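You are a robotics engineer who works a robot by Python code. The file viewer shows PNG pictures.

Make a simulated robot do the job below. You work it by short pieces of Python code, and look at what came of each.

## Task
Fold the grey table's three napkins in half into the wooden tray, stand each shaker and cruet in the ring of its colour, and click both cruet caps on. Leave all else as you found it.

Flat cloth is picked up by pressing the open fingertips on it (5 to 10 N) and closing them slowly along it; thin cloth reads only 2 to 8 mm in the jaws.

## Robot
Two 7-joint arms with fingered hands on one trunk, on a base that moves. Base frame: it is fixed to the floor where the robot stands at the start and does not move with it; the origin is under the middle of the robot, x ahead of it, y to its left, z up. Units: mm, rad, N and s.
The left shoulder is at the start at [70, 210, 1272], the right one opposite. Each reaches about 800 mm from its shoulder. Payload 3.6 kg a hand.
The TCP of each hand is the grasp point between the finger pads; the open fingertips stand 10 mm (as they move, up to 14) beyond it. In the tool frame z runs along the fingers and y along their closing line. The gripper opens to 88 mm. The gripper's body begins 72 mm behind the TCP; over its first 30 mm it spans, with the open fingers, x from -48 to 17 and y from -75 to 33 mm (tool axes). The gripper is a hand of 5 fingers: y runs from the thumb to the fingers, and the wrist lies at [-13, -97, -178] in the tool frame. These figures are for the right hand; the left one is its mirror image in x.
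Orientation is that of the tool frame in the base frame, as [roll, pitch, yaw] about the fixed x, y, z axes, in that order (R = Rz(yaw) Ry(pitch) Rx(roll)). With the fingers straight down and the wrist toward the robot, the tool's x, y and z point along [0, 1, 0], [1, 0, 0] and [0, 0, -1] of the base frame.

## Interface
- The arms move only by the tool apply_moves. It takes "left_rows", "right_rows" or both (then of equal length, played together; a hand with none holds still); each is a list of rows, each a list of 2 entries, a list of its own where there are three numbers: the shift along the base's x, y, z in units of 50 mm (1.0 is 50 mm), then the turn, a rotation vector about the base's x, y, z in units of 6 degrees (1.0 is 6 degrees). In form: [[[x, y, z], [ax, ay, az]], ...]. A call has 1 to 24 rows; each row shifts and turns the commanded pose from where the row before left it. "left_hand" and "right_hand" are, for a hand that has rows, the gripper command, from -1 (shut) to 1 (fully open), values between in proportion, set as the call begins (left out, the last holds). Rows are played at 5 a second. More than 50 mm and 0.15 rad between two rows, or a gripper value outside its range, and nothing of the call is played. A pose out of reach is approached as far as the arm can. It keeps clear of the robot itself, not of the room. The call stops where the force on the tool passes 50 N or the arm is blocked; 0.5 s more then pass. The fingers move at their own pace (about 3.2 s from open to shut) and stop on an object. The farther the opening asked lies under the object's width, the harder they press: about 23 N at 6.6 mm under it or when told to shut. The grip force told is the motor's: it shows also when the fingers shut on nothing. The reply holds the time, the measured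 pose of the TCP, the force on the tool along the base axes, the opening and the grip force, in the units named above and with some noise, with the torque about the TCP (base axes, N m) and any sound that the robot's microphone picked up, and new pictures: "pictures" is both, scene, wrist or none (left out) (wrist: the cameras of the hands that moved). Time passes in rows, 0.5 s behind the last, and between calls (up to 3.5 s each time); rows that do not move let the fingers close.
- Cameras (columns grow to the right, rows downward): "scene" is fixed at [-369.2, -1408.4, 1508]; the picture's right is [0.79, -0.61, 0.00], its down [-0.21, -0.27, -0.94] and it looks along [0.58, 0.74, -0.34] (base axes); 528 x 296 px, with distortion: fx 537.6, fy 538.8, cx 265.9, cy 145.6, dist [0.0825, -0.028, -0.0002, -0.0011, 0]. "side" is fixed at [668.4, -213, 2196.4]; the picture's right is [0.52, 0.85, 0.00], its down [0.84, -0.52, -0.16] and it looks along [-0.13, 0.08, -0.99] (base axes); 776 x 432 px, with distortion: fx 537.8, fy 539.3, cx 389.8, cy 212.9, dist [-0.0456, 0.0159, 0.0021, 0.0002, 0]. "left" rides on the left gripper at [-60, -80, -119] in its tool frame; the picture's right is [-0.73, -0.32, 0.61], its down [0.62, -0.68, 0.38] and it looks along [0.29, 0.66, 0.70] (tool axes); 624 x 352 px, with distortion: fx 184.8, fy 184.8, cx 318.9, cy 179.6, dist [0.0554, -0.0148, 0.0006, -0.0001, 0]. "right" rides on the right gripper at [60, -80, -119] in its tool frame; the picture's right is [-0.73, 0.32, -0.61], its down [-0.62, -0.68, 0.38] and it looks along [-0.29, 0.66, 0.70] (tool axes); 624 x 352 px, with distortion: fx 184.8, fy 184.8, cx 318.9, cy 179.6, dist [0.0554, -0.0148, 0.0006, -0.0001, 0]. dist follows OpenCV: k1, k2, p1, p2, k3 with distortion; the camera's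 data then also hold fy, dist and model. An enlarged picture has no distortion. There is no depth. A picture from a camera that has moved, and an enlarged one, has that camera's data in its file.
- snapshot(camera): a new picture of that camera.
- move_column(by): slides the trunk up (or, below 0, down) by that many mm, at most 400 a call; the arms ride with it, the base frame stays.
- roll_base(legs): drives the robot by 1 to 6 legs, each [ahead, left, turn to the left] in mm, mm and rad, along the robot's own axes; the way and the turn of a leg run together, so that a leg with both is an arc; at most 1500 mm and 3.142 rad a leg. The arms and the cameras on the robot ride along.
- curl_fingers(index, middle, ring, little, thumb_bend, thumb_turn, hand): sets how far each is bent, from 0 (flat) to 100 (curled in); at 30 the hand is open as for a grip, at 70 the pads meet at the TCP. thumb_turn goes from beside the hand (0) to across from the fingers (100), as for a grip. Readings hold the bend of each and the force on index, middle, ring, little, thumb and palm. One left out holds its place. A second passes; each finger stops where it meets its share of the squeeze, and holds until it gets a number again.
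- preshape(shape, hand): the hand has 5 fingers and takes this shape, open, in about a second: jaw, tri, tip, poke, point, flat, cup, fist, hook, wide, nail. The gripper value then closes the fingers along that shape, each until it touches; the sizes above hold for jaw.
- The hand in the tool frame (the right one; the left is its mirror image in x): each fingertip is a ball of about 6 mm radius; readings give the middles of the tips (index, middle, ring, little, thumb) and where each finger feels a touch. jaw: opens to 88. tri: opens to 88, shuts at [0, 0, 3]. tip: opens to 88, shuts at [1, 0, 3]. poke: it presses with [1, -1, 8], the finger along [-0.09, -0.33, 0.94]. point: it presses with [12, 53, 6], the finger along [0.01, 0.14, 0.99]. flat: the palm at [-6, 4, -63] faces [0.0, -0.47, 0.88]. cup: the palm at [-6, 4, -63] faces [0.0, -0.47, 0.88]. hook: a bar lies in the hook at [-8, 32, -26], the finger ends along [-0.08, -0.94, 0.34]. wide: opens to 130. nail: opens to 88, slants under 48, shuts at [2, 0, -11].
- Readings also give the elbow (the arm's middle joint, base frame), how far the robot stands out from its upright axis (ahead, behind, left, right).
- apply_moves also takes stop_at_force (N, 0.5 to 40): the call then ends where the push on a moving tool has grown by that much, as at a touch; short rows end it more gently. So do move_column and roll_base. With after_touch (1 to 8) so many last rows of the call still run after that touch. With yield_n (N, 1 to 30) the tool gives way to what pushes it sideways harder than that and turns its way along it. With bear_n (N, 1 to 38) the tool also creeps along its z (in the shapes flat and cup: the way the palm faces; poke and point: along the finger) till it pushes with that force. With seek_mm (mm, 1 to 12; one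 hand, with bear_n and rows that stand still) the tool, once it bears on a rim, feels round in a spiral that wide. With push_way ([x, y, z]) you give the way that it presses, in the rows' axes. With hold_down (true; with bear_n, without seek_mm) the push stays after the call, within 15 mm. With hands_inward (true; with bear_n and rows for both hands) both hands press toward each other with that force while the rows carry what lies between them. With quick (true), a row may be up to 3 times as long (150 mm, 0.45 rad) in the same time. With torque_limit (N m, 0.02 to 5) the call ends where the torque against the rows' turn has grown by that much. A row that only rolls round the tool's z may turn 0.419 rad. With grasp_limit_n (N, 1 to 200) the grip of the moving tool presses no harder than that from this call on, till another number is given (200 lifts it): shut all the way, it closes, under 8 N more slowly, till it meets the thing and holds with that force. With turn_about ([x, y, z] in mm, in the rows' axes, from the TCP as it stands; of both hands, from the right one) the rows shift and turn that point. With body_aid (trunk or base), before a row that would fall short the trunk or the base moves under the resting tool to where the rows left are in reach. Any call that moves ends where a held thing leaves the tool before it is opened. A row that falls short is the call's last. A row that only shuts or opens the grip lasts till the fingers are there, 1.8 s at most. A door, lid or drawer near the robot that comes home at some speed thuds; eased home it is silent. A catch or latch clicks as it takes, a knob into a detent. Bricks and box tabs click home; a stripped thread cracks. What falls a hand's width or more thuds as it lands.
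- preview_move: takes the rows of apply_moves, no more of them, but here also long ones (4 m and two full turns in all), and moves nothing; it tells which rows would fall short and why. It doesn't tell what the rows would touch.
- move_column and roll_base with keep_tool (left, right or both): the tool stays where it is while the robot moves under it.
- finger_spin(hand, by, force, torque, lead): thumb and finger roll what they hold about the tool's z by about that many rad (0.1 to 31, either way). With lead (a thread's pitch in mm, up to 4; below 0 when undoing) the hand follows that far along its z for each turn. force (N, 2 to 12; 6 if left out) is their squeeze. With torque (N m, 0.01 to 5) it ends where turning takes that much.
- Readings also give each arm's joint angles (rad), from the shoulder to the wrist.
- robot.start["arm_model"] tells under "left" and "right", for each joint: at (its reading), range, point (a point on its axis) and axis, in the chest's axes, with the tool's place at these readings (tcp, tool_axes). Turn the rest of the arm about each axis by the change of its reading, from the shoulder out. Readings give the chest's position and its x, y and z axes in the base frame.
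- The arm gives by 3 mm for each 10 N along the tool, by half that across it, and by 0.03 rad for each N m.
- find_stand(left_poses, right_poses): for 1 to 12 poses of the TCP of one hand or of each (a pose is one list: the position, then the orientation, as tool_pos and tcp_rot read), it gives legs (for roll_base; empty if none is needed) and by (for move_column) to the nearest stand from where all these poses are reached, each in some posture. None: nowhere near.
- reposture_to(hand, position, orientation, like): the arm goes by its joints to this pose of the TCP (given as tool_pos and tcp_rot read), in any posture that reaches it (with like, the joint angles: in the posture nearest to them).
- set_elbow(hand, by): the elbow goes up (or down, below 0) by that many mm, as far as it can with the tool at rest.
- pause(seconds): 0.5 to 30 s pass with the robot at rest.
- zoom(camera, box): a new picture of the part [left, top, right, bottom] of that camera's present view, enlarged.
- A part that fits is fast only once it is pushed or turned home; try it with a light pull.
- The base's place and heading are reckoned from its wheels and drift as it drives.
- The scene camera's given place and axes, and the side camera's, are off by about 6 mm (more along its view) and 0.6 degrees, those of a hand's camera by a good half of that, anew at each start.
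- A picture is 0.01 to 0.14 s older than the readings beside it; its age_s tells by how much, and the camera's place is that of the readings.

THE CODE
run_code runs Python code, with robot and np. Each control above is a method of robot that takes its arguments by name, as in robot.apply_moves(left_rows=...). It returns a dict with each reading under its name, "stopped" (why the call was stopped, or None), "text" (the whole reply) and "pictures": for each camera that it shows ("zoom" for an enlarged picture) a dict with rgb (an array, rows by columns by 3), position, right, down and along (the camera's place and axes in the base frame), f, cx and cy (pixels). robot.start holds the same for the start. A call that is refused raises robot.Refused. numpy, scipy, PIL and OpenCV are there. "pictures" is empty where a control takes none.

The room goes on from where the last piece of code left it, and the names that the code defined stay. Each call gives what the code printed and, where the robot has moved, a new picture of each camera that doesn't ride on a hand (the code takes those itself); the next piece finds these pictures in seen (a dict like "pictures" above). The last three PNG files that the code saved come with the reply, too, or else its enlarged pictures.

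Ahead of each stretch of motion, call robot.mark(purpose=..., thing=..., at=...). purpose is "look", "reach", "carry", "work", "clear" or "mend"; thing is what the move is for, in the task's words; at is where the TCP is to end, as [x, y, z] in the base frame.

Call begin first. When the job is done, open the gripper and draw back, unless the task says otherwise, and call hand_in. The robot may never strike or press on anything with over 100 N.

Request:
begin()

```text
The code runs in /workdir/runs/start0.
clock: 0.0
left_tool_pos: [557.8, -44.3, 1144.8]
left_tcp_rot: [-3.14, -0.002, 1.571]
left_wrist_force: [0.0, 0.0, 0.0]
left_wrist_torque: [0.0, 0.0, 0.0]
left_opening: 87.8
left_grip_force: 0.1
left_shape: jaw
left_bend: [30.0, 30.0, 30.0, 30.0, 30.0, 97.0]
left_finger forces: [0.0, 0.0, 0.0, 0.1, 0.0, 0.0]
left_fingertips: [[-5.0, 48.9, 1.5], [9.0, 50.6, 2.8], [23.1, 50.3, 0.0], [36.6, 48.1, -16.4], [1.0, -49.4, 0.6]]
left_joint angles: [2.016, 0.162, -1.955, 1.592, -1.796, 1.168, -1.627]
left_elbow: [352.0, 233.0, 1394.0]
right_tool_pos: [302.4, -374.2, 997.3]
right_tcp_rot: [-3.14, -0.002, 1.572]
right_wrist_force: [0.0, 0.0, 0.0]
right_wrist_torque: [0.0, 0.0, 0.0]
right_opening: 87.8
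right_grip_force: 0.0
right_shape: jaw
right_bend: [30.0, 30.0, 30.0, 30.0, 30.0, 97.0]
right_finger forces: [0.0, 0.1, 0.0, 0.0, 0.0, 0.0]
right_fingertips: [[5.0, 48.5, 2.0], [-9.0, 49.3, 3.7], [-23.0, 49.9, -0.4], [-36.1, 48.3, -16.3], [0.2, -50.2, 1.6]]
right_joint angles: [-0.723, 0.62, 0.75, 2.513, 0.892, -1.326, 0.147]
right_elbow: [-72.0, -404.0, 1079.0]
trunk travel left (down, up): [-808.0, 132.0]
robot x, y, heading: [-2.0, 2.0, 0.002]
stands out: [620.0, 270.0, 300.0, 480.0]
chest position: [2.3, -1.6, 1271.7]
chest axes: [[1.0, 0.0, -0.0018], [0.0, 1.0, 0.0013], [0.0018, -0.0013, 1.0]]
at 0 s; pictures: scene, side
```

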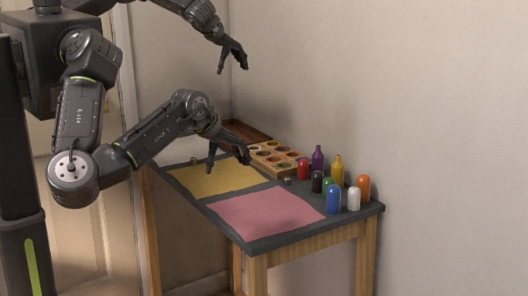

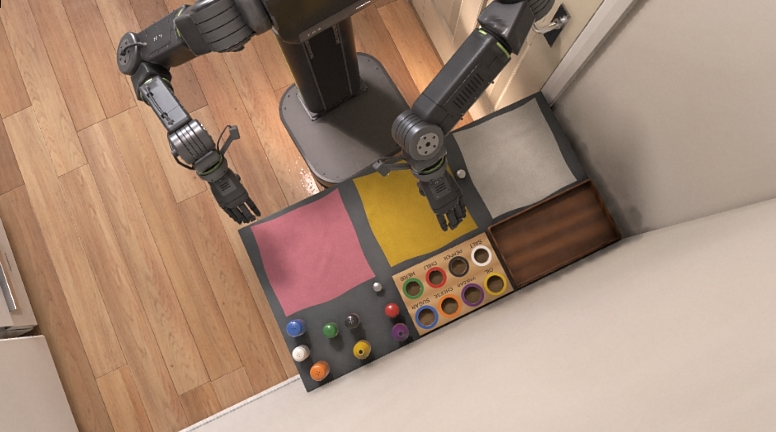

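```python
import numpy as np, cv2, json
from PIL import Image
print(robot.start.keys())
print(robot.start['arm_model'])
for k,v in robot.start['pictures'].items():
    print(k,{a:b for a,b in v.items() if a!='rgb'})
def save(p,name):
    Image.fromarray(np.asarray(p['rgb']).astype(np.uint8)).save(name)
r=robot.zoom(camera='side',box=[270,260,430,400]); z1=r['pictures']['zoom']; save(z1,'z1.png'); print({a:b for a,b in z1.items() if a!='rgb'},z1['rgb'].shape)
r=robot.zoom(camera='side',box=[380,215,540,345]); z2=r['pictures']['zoom']; save(z2,'z2.png')
r=robot.zoom(camera='scene',box=[230,125,390,225]); z3=r['pictures']['zoom']; save(z3,'z3.png')
```

```text
dict_keys(['stopped', 'text', 'clock', 'left_tool_pos', 'left_tcp_rot', 'left_wrist_force', 'left_wrist_torque', 'left_opening', 'left_grip_force', 'left_shape', 'left_bend', 'left_finger forces', 'left_fingertips', 'left_joint angles', 'left_elbow', 'right_tool_pos', 'right_tcp_rot', 'right_wrist_force', 'right_wrist_torque', 'right_opening', 'right_grip_force', 'right_shape', 'right_bend', 'right_finger forces', 'right_fingertips', 'right_joint angles', 'right_elbow', 'trunk travel left (down, up)', 'robot x, y, heading', 'stands out', 'chest position', 'chest axes', 'pictures', 'arm_model'])
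{'left': {'at': [2.01516, 0.16144, -1.95477, 1.59122, -1.79594, 1.16745, -1.62595], 'range': [[-1.15192, 2.96706], [-0.40143, 2.56563], [-2.56563, 2.56563], [0.03491, 2.51327], [-2.86234, 2.86234], [-1.41372, 1.41372], [-3.00197, 3.00197]], 'point': [[67.8, 144.0, 0.1], [67.8, 211.9, 0.0], [149.7, 226.8, 39.2], [349.5, 234.8, 122.6], [401.5, 153.3, 108.6], [456.5, -28.6, 53.0], [489.7, -28.6, 9.1]], 'axis': [[0.0, -1.0, 0.0013], [-0.4314, 0.0012, 0.9021], [-0.8904, -0.1613, -0.4256], [0.3457, 0.3687, -0.8629], [-0.2779, 0.9186, 0.2811], [0.7964, 0.0567, 0.602], [-0.603, 0.0007, 0.7977]], 'slides': [False, False, False, False, False, False, False], 'tcp': [553.7, -41.4, -124.7], 'tool_axes': [[-0.0008, 1.0, -0.0015], [1.0, 0.0008, 0.0015], [0.0015, -0.0015, -1.0]]}, 'right': {'at': [-0.72239, 0.61872, 0.75119, 2.51327, 0.89186, -1.3268, 0.14573], 'range': [[-1.15192, 2.96706], [-0.40143, 2.56563], [-2.56563, 2.56563], [0.03491, 2.51327], [-2.86234, 2.86234], [-1.41372, 1.41372], [-3.00197, 3.00197]], 'point': [[67.8, -140.7, 0.4], [67.8, -208.7, 0.5], [18.3, -262.1, -55.7], [-73.5, -403.0, -192.4], [21.3, -412.7, -171.2], [201.7, -384.4, -94.6], [234.9, -384.3, -138.5]], 'axis': [[0.0, -1.0, 0.0013], [-0.7514, 0.0008, 0.6598], [-0.5375, -0.5808, -0.6114], [-0.2331, -0.5944, 0.7696], [0.9112, 0.143, 0.3864], [0.118, -0.9891, 0.0878], [0.6033, 0.0012, -0.7975]], 'slides': [False, False, False, False, False, False, False], 'tcp': [298.9, -371.6, -272.3], 'tool_axes': [[-0.0022, 1.0, -0.0002], [1.0, 0.0022, 0.0018], [0.0018, -0.0002, -1.0]]}}
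scene {'position': array([ -369.2, -1408.4,  1508. ]), 'right': array([ 0.7896, -0.6136,  0.    ]), 'down': array([-0.2064, -0.2656, -0.9417]), 'along': array([ 0.5778,  0.7436, -0.3364]), 'f': 537.6, 'cx': 265.9, 'cy': 145.6, 'fy': 538.8, 'dist': array([ 0.0825, -0.028 , -0.0002, -0.0011,  0.    ]), 'model': 'radial', 'age_s': 0.029}
right {'position': array([ 222.8, -313.7, 1117.1]), 'right': array([ 0.3253, -0.7274,  0.6042]), 'down': array([-0.6799, -0.624 , -0.3852]), 'along': array([ 0.6572, -0.2854, -0.6975]), 'f': 184.8, 'cx': 318.9, 'cy': 179.6, 'fy': 184.8, 'dist': array([ 0.0554, -0.0148,  0.0006, -0.0001,  0.    ]), 'model': 'radial', 'age_s': 0.028}
left {'position': array([ 478.3, -104.5, 1263.5]), 'right': array([-0.3225, -0.725 , -0.6086]), 'down': array([-0.6826,  0.6235, -0.3811]), 'along': array([ 0.6559,  0.2925, -0.6959]), 'f': 184.8, 'cx': 318.9, 'cy': 179.6, 'fy': 184.8, 'dist': array([ 0.0554, -0.0148,  0.0006, -0.0001,  0.    ]), 'model': 'radial', 'age_s': 0.054}
side {'position': array([ 668.4, -213. , 2196.4]), 'right': array([0.5223, 0.8528, 0.    ]), 'down': array([ 0.8424, -0.516 , -0.1553]), 'along': array([-0.1324,  0.0811, -0.9879]), 'f': 537.8, 'cx': 389.8, 'cy': 212.9, 'fy': 539.3, 'dist': array([-0.0456,  0.0159,  0.0021,  0.0002,  0.    ]), 'model': 'radial', 'age_s': 0.032}
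{'position': array([ 668.4, -213. , 2196.4]), 'right': array([0.5223, 0.8528, 0.    ]), 'down': array([ 0.8424, -0.516 , -0.1553]), 'along': array([-0.1324,  0.0811, -0.9879]), 'f': 1668.7, 'cx': 512.2, 'cy': -145.9, 'age_s': 0.032} (436, 776, 3)
at 0 s; pictures: z1.png, z2.png, z3.png
```

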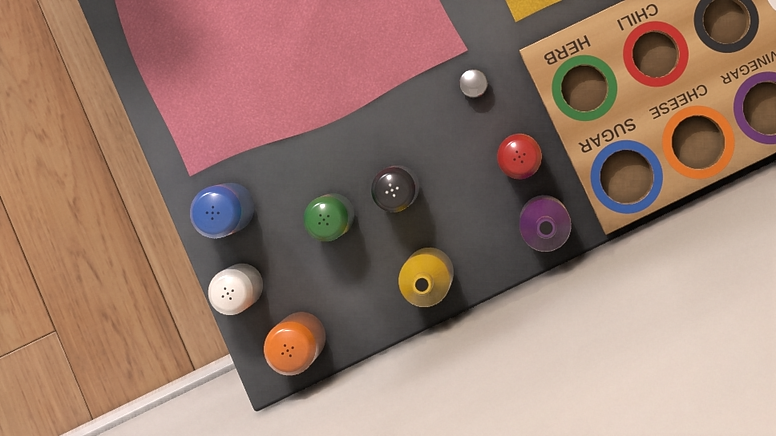

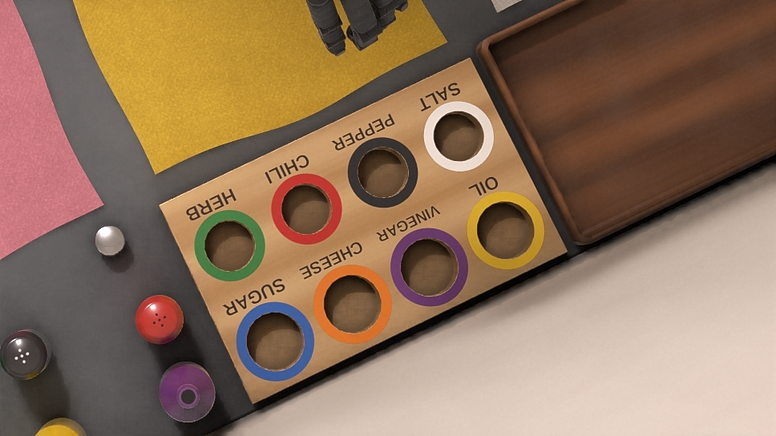

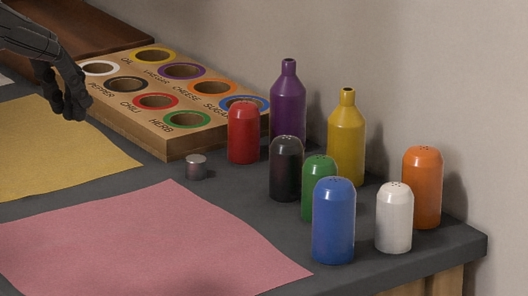

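```python
r=robot.zoom(camera='side',box=[430,85,640,295]); z4=r['pictures']['zoom']; save(z4,'z4.png')
r=robot.snapshot(camera='left'); pl0=r['pictures']['left']; save(pl0,'l0.png')
r=robot.snapshot(camera='right'); pr0=r['pictures']['right']; save(pr0,'r0.png')
```

```text
at 0 s; pictures: z4.png, l0.png, r0.png
```

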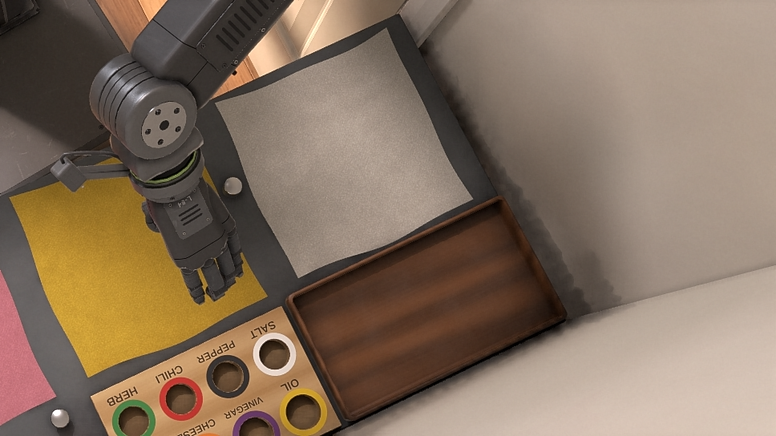

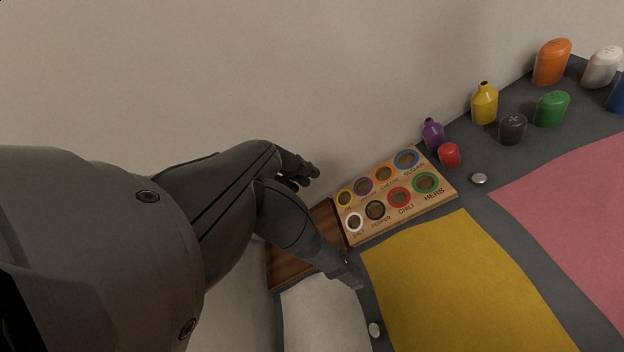

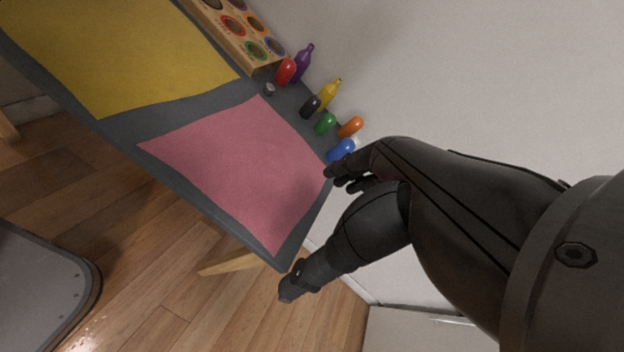

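```python
r=robot.zoom(camera='side',box=[230,150,480,330]); z5=r['pictures']['zoom']; save(z5,'z5.png')
r=robot.zoom(camera='scene',box=[130,105,310,215]); z6=r['pictures']['zoom']; save(z6,'z6.png')
r=robot.zoom(camera='scene',box=[180,130,400,280]); z7=r['pictures']['zoom']; save(z7,'z7.png')
```

```text
at 0 s; pictures: z5.png, z6.png, z7.png
```

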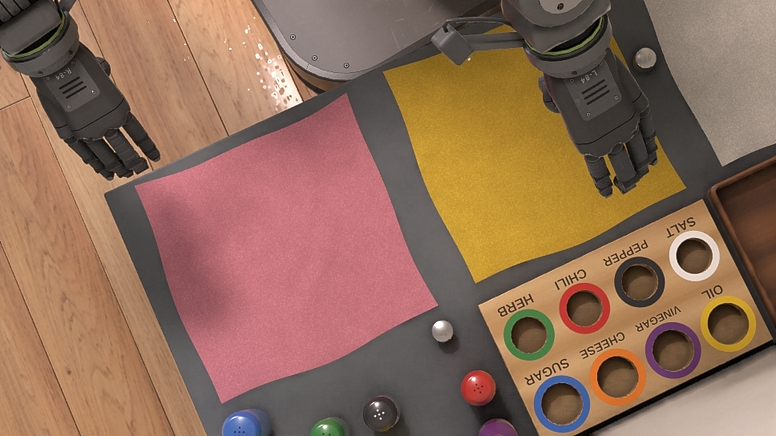

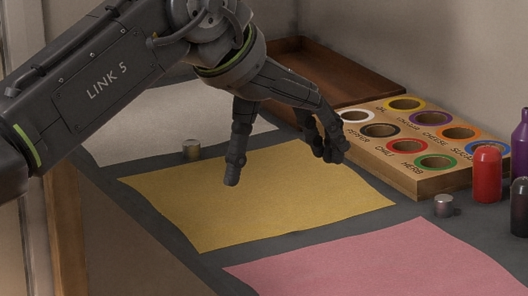

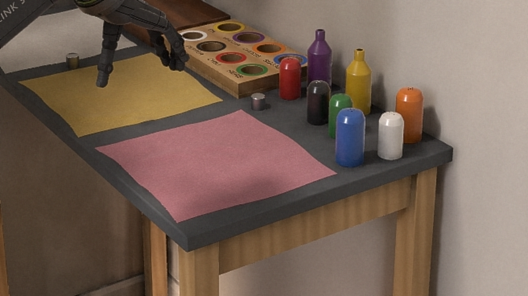

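```python
from scipy.spatial.transform import Rotation as Rot
from scipy.optimize import least_squares
def camRt(p):
    return np.array([p['right'],p['down'],p['along']],float), np.array(p['position'],float)
def Kd(p):
    K=np.array([[p['f'],0,p['cx']],[0,p.get('fy',p['f']),p['cy']],[0,0,1]],float)
    d=np.array(p['dist'],float) if 'dist' in p and p['dist'] is not None else np.zeros(5)
    return K,d
def ray(p,uv):
    K,d=Kd(p); R,t=camRt(p)
    n=cv2.undistortPointsIter(np.array([[uv]],float),K,d,None,None,(3,100,1e-9))[0,0]
    v=R.T@np.array([n[0],n[1],1.]); return t,v/np.linalg.norm(v)
def onz(p,uv,z):
    t,v=ray(p,uv); return t+v*(z-t[2])/v[2]
def proj(p,X):
    K,d=Kd(p); R,t=camRt(p)
    X=np.atleast_2d(np.array(X,float))
    c=(X-t)@R.T
    return cv2.projectPoints(c,np.zeros(3),np.zeros(3),K,d)[0][:,0,:]
def tri(obs):
    A=np.zeros((3,3));b=np.zeros(3)
    for p,uv in obs:
        t,v=ray(p,uv); M=np.eye(3)-np.outer(v,v); A+=M;b+=M@t
    X=np.linalg.solve(A,b)
    e=[np.linalg.norm((np.eye(3)-np.outer(ray(p,uv)[1],ray(p,uv)[1]))@(X-ray(p,uv)[0])) for p,uv in obs]
    return X.round(1),np.round(e,1)
np.set_printoptions(suppress=True,precision=1,linewidth=150)
print('pink FL',tri([(z5,(437,305)),(z7,(242,110)),(pl0,(488,194)),(pr0,(258,94))]))
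print('pink FR',tri([(z5,(221,403)),(z7,(337,174))]))
print('pink NR',tri([(z5,(136,186)),(z7,(177,222)),(pr0,(273,256))]))
print('pink NL',tri([(z5,(346,94)),(z7,(95,147)),(pr0,(137,146))]))
print('yel NR',tri([(z5,(383,72)),(z7,(78,136)),(pr0,(98,119))]))
print('yel FR',tri([(z5,(477,283)),(z7,(223,101)),(pr0,(241,78)),(pl0,(464,209))]))
print('tab NR',tri([(z5,(105,193)),(z7,(188,238))]))
print('tab FR',tri([(z1,(254,410)),(z7,(452,148))]))
for n,a,b in [('blue',(212,213),(333,179)),('white',(228,293),(396,184)),('orange',(288,350),(423,148)),('green',(325,219),(320,157)),('black',(392,190),(287,137)),('red',(518,156),(244,102)),('yellow',(422,285),(348,89)),('purple',(546,228),(289,60)),('cap1',(473,83),(196,158))]:
    print(n,tri([(z1,a),(z3,b)]))
for n,a,b in [('herb',(230,245),(186,119)),('chili',(306,209),(156,101)),('pepper',(382,172),(127,84)),('salt',(459,136),(99,68)),('oil',(505,230),(153,55)),('vin',(429,267),(182,70)),('cheese',(352,304),(212,87))]:
    print(n,tri([(z2,a),(z3,b)]))
print('cap2',tri([(z5,(645,58)),(z6,(191,143))]))
```

```text
pink FL (array([ 598.7, -214.6,  816.1]), array([ 4.4, 13.3,  7.5,  9.5]))
pink FR (array([ 574.1, -462.2,  823.9]), array([2.7, 2.7]))
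pink NR (array([ 323. , -425.9,  815. ]), array([2.6, 7.7, 9.7]))
pink NL (array([ 351.9, -183.8,  817.7]), array([ 5.2,  8. , 11.7]))
yel NR (array([ 352.2, -136.8,  818.3]), array([ 5. ,  7.1, 10.7]))
yel FR (array([ 599.1, -167.7,  815.4]), array([ 5.7, 12.5,  8.6,  9. ]))
tab NR (array([ 318. , -460.4,  815.5]), array([3.7, 3.7]))
tab FR (array([ 759.2, -508.8,  826. ]), array([2.8, 2.8]))
blue (array([ 612.2, -445.7,  904.8]), array([1.2, 1.2]))
white (array([ 670.7, -468.6,  891.5]), array([2.9, 2.9]))
orange (array([ 729.8, -447.9,  906.2]), array([2.5, 2.5]))
green (array([ 661.3, -377.2,  891. ]), array([2.1, 2.1]))
black (array([ 669.2, -322. ,  892.3]), array([1.8, 1.8]))
red (array([ 697.3, -225.7,  894.2]), array([1.2, 1.2]))
yellow (array([ 739.8, -335.2,  931.6]), array([1.9, 1.9]))
purple (array([ 752.1, -235.2,  932.3]), array([1.3, 1.3]))
cap1 (array([ 630.5, -226.8,  847.4]), array([1.3, 1.3]))
herb (array([ 679.5, -152.2,  855.9]), array([0.5, 0.5]))
chili (array([686.5, -90.5, 856.7]), array([0.6, 0.6]))
pepper (array([693. , -28.1, 857.4]), array([0.7, 0.7]))
salt (array([700.1,  35.3, 857.4]), array([0.4, 0.4]))
oil (array([775.6,  26.2, 860. ]), array([0.1, 0.1]))
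vin (array([769.3, -36.3, 860. ]), array([0.5, 0.5]))
cheese (array([762.5, -98.8, 858.6]), array([0.6, 0.6]))
cap2 (array([495. , 108.3, 844.9]), array([1.2, 1.2]))
at 0 s; pictures: none, as the robot has not moved
```

```python
r=robot.zoom(camera='side',box=[250,0,660,230]); z8=r['pictures']['zoom']; save(z8,'z8.png')
r=robot.zoom(camera='scene',box=[0,0,300,296]); z9=r['pictures']['zoom']; save(z9,'z9.png')
r=robot.zoom(camera='side',box=[470,165,640,300]); z10=r['pictures']['zoom']; save(z10,'z10.png')
for n,uv in [('NL',(388,28)),('NR',(215,103)),('FR',(298,278)),('FL',(473,199))]: print('grey',n,onz(z4,uv,820))
for n,uv in [('NL',(503,195)),('NR',(286,297)),('FR',(347,424)),('FL',(567,320))]: print('tray',n,onz(z4,uv,845))
print('tableNL',onz(z4,(400,14),820))
```

```text
grey NL [421.5 399.9 820. ]
grey NR [389.1 153.3 820. ]
grey FR [635.8 119.7 820. ]
grey FL [667.  364.9 820. ]
tray NL [682.4 389.2 845. ]
tray NR [648.4  88.1 845. ]
tray FR [816.6  66.5 845. ]
tray FL [852.3 366.5 845. ]
tableNL [413.7 424.  820. ]
at 0 s; pictures: z8.png, z9.png, z10.png
```

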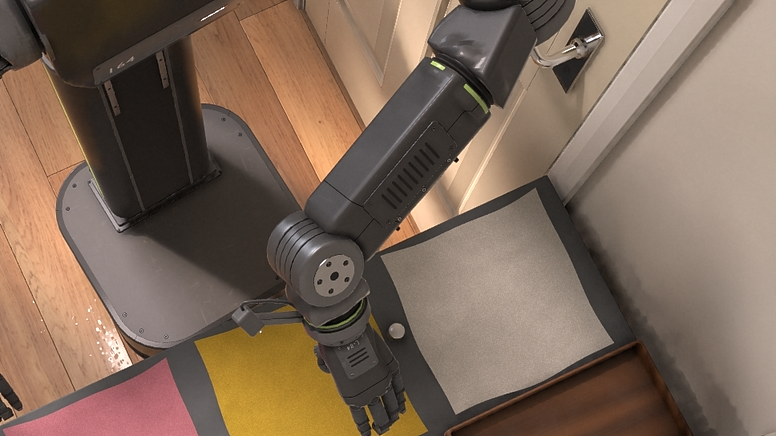

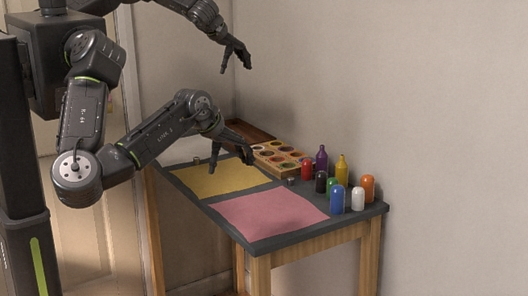

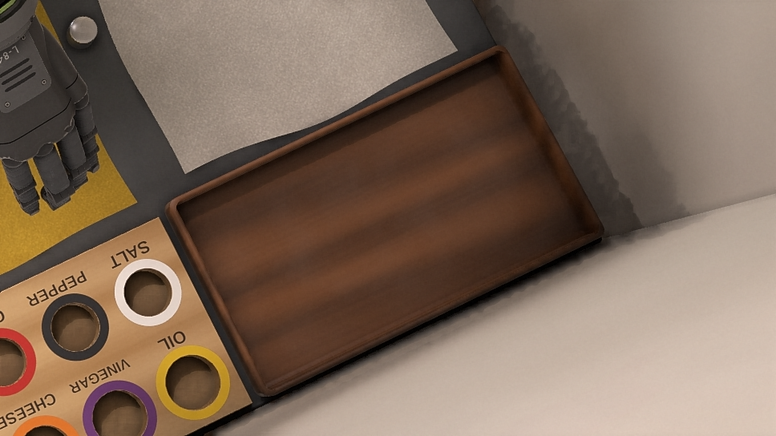

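```python
sc=robot.start['pictures']['scene']; sd=robot.start['pictures']['side']
def line_xy(p,uv):
    t,v=ray(p,uv); return t[:2],v[:2]/np.linalg.norm(v[:2])
def isect(a,b):
    s=np.linalg.solve(np.c_[a[1],-b[1]],b[0]-a[0]); return a[0]+s[0]*a[1]
print('corner',isect(line_xy(z9,(235,100)),line_xy(sd,(776,198))), isect(line_xy(z9,(235,100)),line_xy(sd,(680,222))))
print('door floor',onz(z8,(303,12),0),onz(z8,(384,150),0), onz(z8,(370,128),0))
print('frame edge',isect(line_xy(z9,(141,120)),line_xy(z8,(700,55))))
print('back wall floor line', onz(sd,(185,430),80), onz(sd,(295,378),80))
print('base', [onz(z8,u,250) for u in [(57,205),(130,345),(215,105),(290,190)]])
print('handle', [onz(z8,(545,62),z) for z in (950,1000,1050)], [onz(z8,(582,48),z) for z in (950,1000,1050)])
print('table corners', onz(z5,(105,193),820), onz(z1,(254,410),820), onz(z8,(546,177),820))
r=robot.zoom(camera='scene',box=[60,60,200,180]); save(r['pictures']['zoom'],'a.png'); z11=r['pictures']['zoom']
r=robot.zoom(camera='scene',box=[210,105,300,160]); save(r['pictures']['zoom'],'b.png'); z12=r['pictures']['zoom']
r=robot.zoom(camera='scene',box=[285,138,385,220]); save(r['pictures']['zoom'],'c.png'); z13=r['pictures']['zoom']
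```

```text
corner [864.  412.5] [860.4 407.2]
door floor [-377.1  536.9    0. ] [ 13.  515.1   0. ] [-49.4 516.3   0. ]
frame edge [459.  454.9]
back wall floor line [  686.1 -1133.5    80. ] [ 737.7 -679.8   80. ]
base [array([-159.9, -197.2,  250. ]), array([ 168.2, -217.4,  250. ]), array([-177.1,  187.5,  250. ]), array([ 60. , 222.9, 250. ])]
handle [array([304.3, 449.3, 950. ]), array([ 318.9,  422.7, 1000. ]), array([ 333.5,  396.2, 1050. ])] [array([313.5, 502.6, 950. ]), array([ 327.7,  473.9, 1000. ]), array([ 342. ,  445.2, 1050. ])]
table corners [ 316.1 -457.3  820. ] [ 757.7 -507.9  820. ] [414.3 420.4 820. ]
at 0 s; pictures: a.png, b.png, c.png
```

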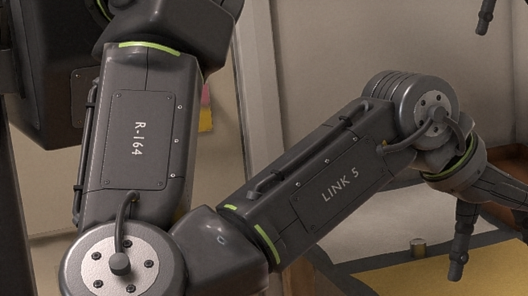

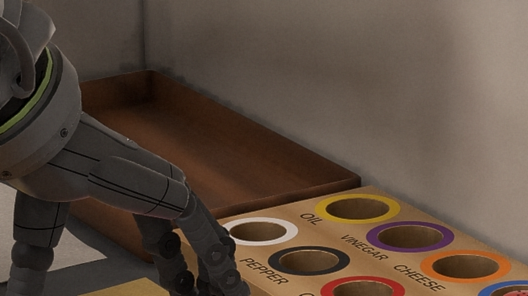

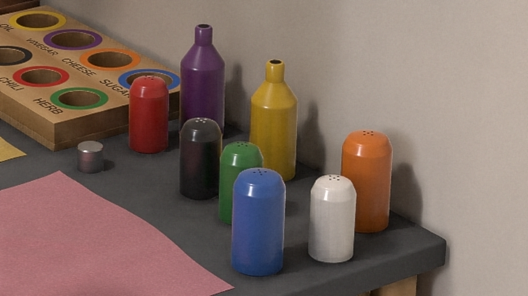

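```python
TH=np.radians(-6.45); O=np.array([316.,-457.,0])
RT=Rot.from_euler('z',TH).as_matrix()
def W(u,v,z): return O+RT@np.array([u,v,z],float)
def T(p): return RT.T@(np.array(p,float)-O)
R0=np.array([[0,1,0],[1,0,0],[0,0,-1.]]).T   # columns: tool x,y,z
def ori(yaw=0,tilt=0,side=0):
    # yaw about vertical (deg, relative to table), tilt: fingers point forward(+); side: turn about the closing line
    return RT@Rot.from_euler('z',yaw,degrees=True).as_matrix()@Rot.from_euler('y',-tilt,degrees=True).as_matrix()@Rot.from_euler('x',side,degrees=True).as_matrix()@R0
def rpy(R): return Rot.from_matrix(R).as_euler('xyz')
def pose(p,R): return [float(x) for x in list(p)+list(rpy(R))]
print(ori(0,30).round(2))
AM=robot.start['arm_model']
def fk(h,q):
    m=AM[h]; R=np.eye(3); t=np.zeros(3); pts=[]
    for i in range(7):
        a=np.array(m['axis'][i]); a=a/np.linalg.norm(a); p=np.array(m['point'][i])
        pts.append(R@p+t)
        Ri=Rot.from_rotvec(a*(q[i]-m['at'][i])).as_matrix()
        t=R@(p-Ri@p)+t; R=R@Ri
    return R@np.array(m['tcp'])+t, R@np.array(m['tool_axes']).T, np.array(pts)
for n,uv in [('NR',(136,186)),('NL',(346,94)),('FL',(437,305)),('FR',(221,403))]: print('pink',n,T(onz(z5,uv,821)))
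for n,uv in [('NR',(383,72)),('FL',(686,188)),('FR',(477,283))]: print('yel',n,T(onz(z5,uv,821)))
for n,uv in [('NL',(388,28)),('NR',(215,103)),('FR',(298,278)),('FL',(473,199))]: print('grey',n,T(onz(z4,uv,821)))
print('tray rim',[T(tri([(z10,a),(z12,b)])[0]) for a,b in [((502,45),(0,0))][:0]], T(tri([(z10,(604,238)),(z12,(149,69))])[0]), T(tri([(z10,(262,396)),(z12,(361,178))])[0]))
L=[pose(W(130,242,830),ori()),pose(W(130,826,830),ori()),pose(W(410,820,950),ori(0,30)),pose(W(305,820,850),ori(0,15))]
Rr=[pose(W(130,62,830),ori()),pose(W(130,646,830),ori()),pose(W(410,640,950),ori(0,30)),pose(W(305,640,850),ori(0,15))]
r=robot.find_stand(left_poses=L,right_poses=Rr); print(r['text'])
r=robot.find_stand(left_poses=L[1:],right_poses=Rr[1:]); print(r['text'])
r=robot.find_stand(left_poses=L[:1],right_poses=Rr[:1]); print(r['text'])
```

```text
[[ 0.1  0.9  0.5]
 [ 1.  -0.1 -0.1]
 [ 0.   0.5 -0.9]]
pink NR [  7.4  32.8 821. ]
pink NL [ 11.  276.7 821. ]
pink FL [257.9 270.8 821. ]
pink FR [254.8  24.9 821. ]
yel NR [  5.8 322.9 821. ]
yel FL [257.7 563.4 821. ]
yel FR [254.8 318.7 821. ]
grey NL [  8.8 862.9 821. ]
grey NR [  4.4 614.4 821. ]
grey FR [253.  608.7 821. ]
grey FL [256.5 855.7 821. ]
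tray rim [] [433.4 873.8 863.8] [433.2 575.5 863. ]
legs: None
by: None
legs: [[225.0, 75.0, 0.0]]
by: 0.0
legs: [[75.0, -75.0, 0.0]]
by: -100.0
at 0 s; pictures: scene, side
```

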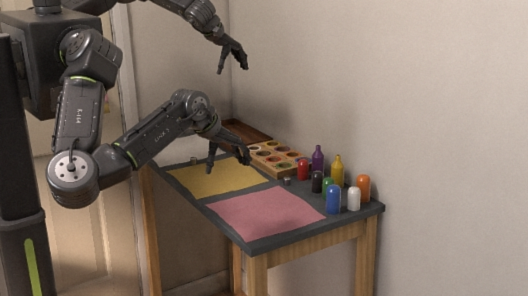

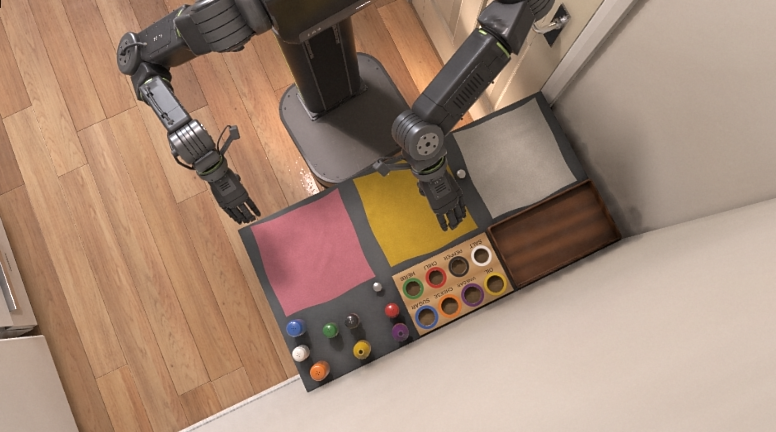

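```python
def rod(a,t):
    K=np.array([[0,-a[2],a[1]],[a[2],0,-a[0]],[-a[1],a[0],0]]); return np.eye(3)+np.sin(t)*K+(1-np.cos(t))*K@K
for h in AM:
    AM[h]['A']=np.array(AM[h]['axis'])/np.linalg.norm(AM[h]['axis'],axis=1)[:,None]; AM[h]['P']=np.array(AM[h]['point']); AM[h]['lo']=np.array(AM[h]['range'])[:,0]; AM[h]['hi']=np.array(AM[h]['range'])[:,1]
def fkj(h,q):
    m=AM[h]; R=np.eye(3); t=np.zeros(3); pts=[];ax=[]
    for i in range(7):
        a=m['A'][i]; p=m['P'][i]; pts.append(R@p+t); ax.append(R@a)
        Ri=rod(a,q[i]-m['at'][i]); t=R@(p-Ri@p)+t; R=R@Ri
    x=R@np.array(m['tcp'])+t; pts=np.array(pts); ax=np.array(ax)
    J=np.vstack([np.cross(ax,x-pts).T/200,ax.T])
    return x,R@np.array(m['tool_axes']).T,pts,J
def ik(h,x,R,q0,n=60,margin=0.03,center=0.0):
    m=AM[h]; q=np.array(q0,float); lo=m['lo']+margin; hi=m['hi']-margin
    for k in range(n):
        xx,RR,pts,J=fkj(h,q)
        e=np.r_[(x-xx)/200,Rot.from_matrix(R@RR.T).as_rotvec()]
        if np.linalg.norm(e)<1e-3: return q,pts
        Jm=J.copy()
        for _ in range(2):
            dq=Jm.T@np.linalg.solve(Jm@Jm.T+1e-3*np.eye(6),e)
            bl=((q<=lo+1e-6)&(dq<0))|((q>=hi-1e-6)&(dq>0))
            if not bl.any(): break
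            Jm[:,bl]=0
        s=min(1,0.5/max(1e-9,np.abs(dq).max())); q=np.clip(q+s*dq,lo,hi)
    return None,None
rng=np.random.default_rng(0)
def chest(u,v,z,yaw=0): return W(u,v,z), RT@Rot.from_euler('z',yaw,degrees=True).as_matrix()
def sols(h,p,R,ch,N=12):
    c,Rc=ch; out=[]
    for k in range(N):
        q0=rng.uniform(AM[h]['lo'],AM[h]['hi'])*0.7+0.15*(AM[h]['lo']+AM[h]['hi'])
        q,pts=ik(h,Rc.T@(p-c),Rc.T@R,q0)
        if q is not None: out.append((q,T(Rc@pts[3]+c)))
    return out
print('base now',T([0,0,0]))
tests=[('left',130,242,830,0),('right',130,62,830,0),('left',130,530,830,0),('right',130,350,830,0),('left',130,826,830,0),('right',130,646,830,0),('left',410,815,950,30),('right',410,635,950,30),('left',305,815,860,5),('right',305,635,860,5)]
import time
for st in [(-160,520,1272,0),(-160,520,1200,0),(-160,450,1200,0),(-200,560,1200,0)]:
    print(st)
    for h,u,v,z,t in tests:
        s=sols(h,W(u,v,z),ori(0,t),chest(*st),N=14)
        if s:
            mg=[min((q-AM[h]['lo']).min(),(AM[h]['hi']-q).min()) for q,e in s]; i=np.argmax(mg)
            print('  ',h,u,v,len(s),round(mg[i],2),s[i][0],s[i][1])
        else: print('  ',h,u,v,'none')
```

```text
base now [-365.3  418.6    0. ]
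(-160, 520, 1272, 0)
   left 130 242 none
   right 130 62 12 0.39 [-0.8  0.6  0.5  1.9  1.  -0.8 -0.3] [-241.   124.4 1078. ]
   left 130 530 6 0.2 [-0.6 -0.2 -0.6  2.1  2.4  1.  -2.7] [-237.5  654.2 1011.7]
   right 130 350 8 0.2 [-0.7 -0.  -0.1  2.3 -0.1 -1.   0. ] [-259.2  323.9 1013.9]
   left 130 826 12 0.27 [ 0.8  1.4 -1.9  2.2 -0.3 -0.9  1.8] [ -49.5 1031.1 1212.4]
   right 130 646 8 0.12 [-0.3 -0.3 -0.9  1.7 -0.9 -1.3  0.8] [-165.   418.5  993. ]
   left 410 815 12 0.66 [ 0.9  1.1 -1.5  1.9 -0.3 -0.7  1.7] [  33.   997.5 1178.9]
   right 410 635 11 0.24 [ 0.5 -0.2 -0.9  1.4 -0.7 -1.1  1.1] [  70.3  384.5 1021.1]
   left 305 815 9 0.58 [ 0.8  1.2 -1.5  1.9  0.2 -0.8  1.4] [  10.2 1005.1 1173.2]
   right 305 635 6 0.13 [ 0.2 -0.3 -0.8  1.4  2.6  1.3 -2.3] [ -6.2 410.8 993.9]
(-160, 520, 1200, 0)
   left 130 242 none
   right 130 62 12 0.41 [ 0.5  1.9 -1.5  2.1 -0.3 -0.3  1.9] [-122.7    9.1 1252.3]
   left 130 530 9 0.13 [-0.6 -0.3 -0.6  2.3 -0.7 -1.2  0.3] [-238.4  633.8  947.2]
   right 130 350 none
   left 130 826 8 0.05 [-0.6  0.1  0.4  2.5 -2.7  1.3  2.9] [-239.6  764.8  931.5]
   right 130 646 none
   left 410 815 7 0.51 [ 0.3  1.  -0.5  2.   0.2 -0.8  0.9] [ -12.4  979.3 1034.7]
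   right 410 635 9 0.15 [ 0.5 -0.2 -0.9  1.5 -0.6 -1.3  0.9] [ 75.7 398.9 957.4]
   left 305 815 13 0.4 [ 0.4  1.2 -0.8  2.1  0.4 -0.9  1.1] [ -25.  1012.5 1092.1]
   right 305 635 5 0.22 [ 1.7 -0.2 -2.2  1.6  0.9 -1.2  2.2] [ 205.4  390.8 1207.2]
(-160, 450, 1200, 0)
   left 130 242 none
   right 130 62 13 0.22 [-0.9  0.7  0.5  2.3  0.7 -0.9  0.1] [-258.1   40.7 1035.6]
   left 130 530 5 0.07 [-0.7 -0.3 -0.4  2.4 -0.5 -1.2  0. ] [-253.8  567.6  955.2]
   right 130 350 5 0.03 [-0.7 -0.2 -0.3  2.5 -0.4 -1.2  0. ] [-253.5  322.   950.7]
   left 130 826 14 0.18 [ 1.2  1.8 -2.1  2.3  0.1 -0.6  1.4] [-146.   965.2 1201.8]
   right 130 646 none
   left 410 815 13 0.62 [ 1.4  1.3 -1.8  1.9 -0.1 -0.6  1.7] [   0.7  954.4 1172.8]
   right 410 635 9 0.03 [ 1.6 -0.4 -2.2  1.2  0.6 -1.3  2.1] [ 185.4  374.9 1203. ]
   left 305 815 12 0.51 [ 0.9  1.4 -1.4  2.   0.5 -0.6  1.1] [ -32.8  961.3 1158.6]
   right 305 635 4 0.06 [ 1.5 -0.3 -2.1  1.3  0.9 -1.2  2. ] [ 187.2  368.4 1174. ]
(-200, 560, 1200, 0)
   left 130 242 none
   right 130 62 13 0.61 [ 0.5  1.8 -1.4  1.9  0.2 -0.1  1.4] [-147.7   45.9 1238. ]
   left 130 530 6 0.07 [-0.4 -0.3 -0.7  2.1  2.4  1.3 -2.8] [-220.4  663.5  925.5]
   right 130 350 8 0.05 [-0.4  0.6 -0.2  2.5  0.1 -1.3  0.6] [-211.9  187.3  952.1]
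   left 130 826 7 0.08 [ 0.2  1.4 -1.   2.4  0.1 -1.   1.4] [-102.5 1069.5 1126.2]
   right 130 646 9 0.09 [ 1.7 -0.3 -2.3  2.  -2.3  1.3 -0.6] [ 154.   464.6 1214.1]
   left 410 815 9 0.55 [ 0.6  0.9 -0.8  1.9  0.1 -0.9  1. ] [   1.2 1000.5 1042.3]
   right 410 635 8 0.22 [ 0.6 -0.2 -0.7  1.5 -0.6 -1.2  0.8] [ 44.3 424.6 958.9]
   left 305 815 7 0.48 [ 1.1  1.1 -1.6  2.   0.4 -0.9  1.3] [  11.1 1034.8 1127.3]
   right 305 635 8 0.19 [ 1.5  0.  -2.1  1.6 -2.4  1.2 -1.2] [ 174.2  368.2 1172.6]
at 0 s; pictures: none, as the robot has not moved
```

```python
st=robot.start
def cur(h,r=None):
    r=r or st
    return np.array(r[h+'_tool_pos'],float), Rot.from_euler('xyz',r[h+'_tcp_rot']).as_matrix()
def row(p0,R0_,p1,R1):
    return [list(map(float,(p1-p0)/50)), list(map(float,Rot.from_matrix(R1@R0_.T).as_rotvec()/np.radians(6)))]
pl,Rl=cur('left'); pr,Rr_=cur('right')
r=robot.preview_move(left_rows=[row(pl,Rl,W(130,530,900),ori())],right_rows=[row(pr,Rr_,W(130,350,900),ori())])
print(r)
r=robot.preview_move(left_rows=[row(pl,Rl,W(130,242,900),ori())],right_rows=[row(pr,Rr_,W(130,62,900),ori())])
print(r['text'])
print(T(pl),T(pr))
```

```text
{'stopped': None, 'text': 'every row is in reach\nleft fingertips at the last pose, as now bent (base frame): [[552.0, 46.0, 899.0], [554.0, 60.0, 898.0], [556.0, 73.0, 901.0], [555.0, 87.0, 917.0], [454.0, 62.0, 900.0]]\nright fingertips at the last pose, as now bent (base frame): [[533.0, -123.0, 899.0], [532.0, -137.0, 898.0], [531.0, -151.0, 901.0], [527.0, -164.0, 917.0], [434.0, -117.0, 900.0]]', 'every row is in reach': '', 'left fingertips at the last pose, as now bent (base frame)': [[552.0, 46.0, 899.0], [554.0, 60.0, 898.0], [556.0, 73.0, 901.0], [555.0, 87.0, 917.0], [454.0, 62.0, 900.0]], 'right fingertips at the last pose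, as now bent (base frame)': [[533.0, -123.0, 899.0], [532.0, -137.0, 898.0], [531.0, -151.0, 901.0], [527.0, -164.0, 917.0], [434.0, -117.0, 900.0]], 'pictures': {}}
every row is in reach
left fingertips at the last pose, as now bent (base frame): [[519.0, -240.0, 899.0], [522.0, -227.0, 898.0], [523.0, -213.0, 901.0], [523.0, -199.0, 917.0], [421.0, -224.0, 900.0]]
right fingertips at the last pose, as now bent (base frame): [[500.0, -409.0, 899.0], [500.0, -423.0, 898.0], [498.0, -437.0, 901.0], [495.0, -450.0, 917.0], [401.0, -403.0, 900.0]]
[ 193.9  437.3 1144.8] [-22.8  80.7 997.3]
at 0 s; pictures: scene, side
```

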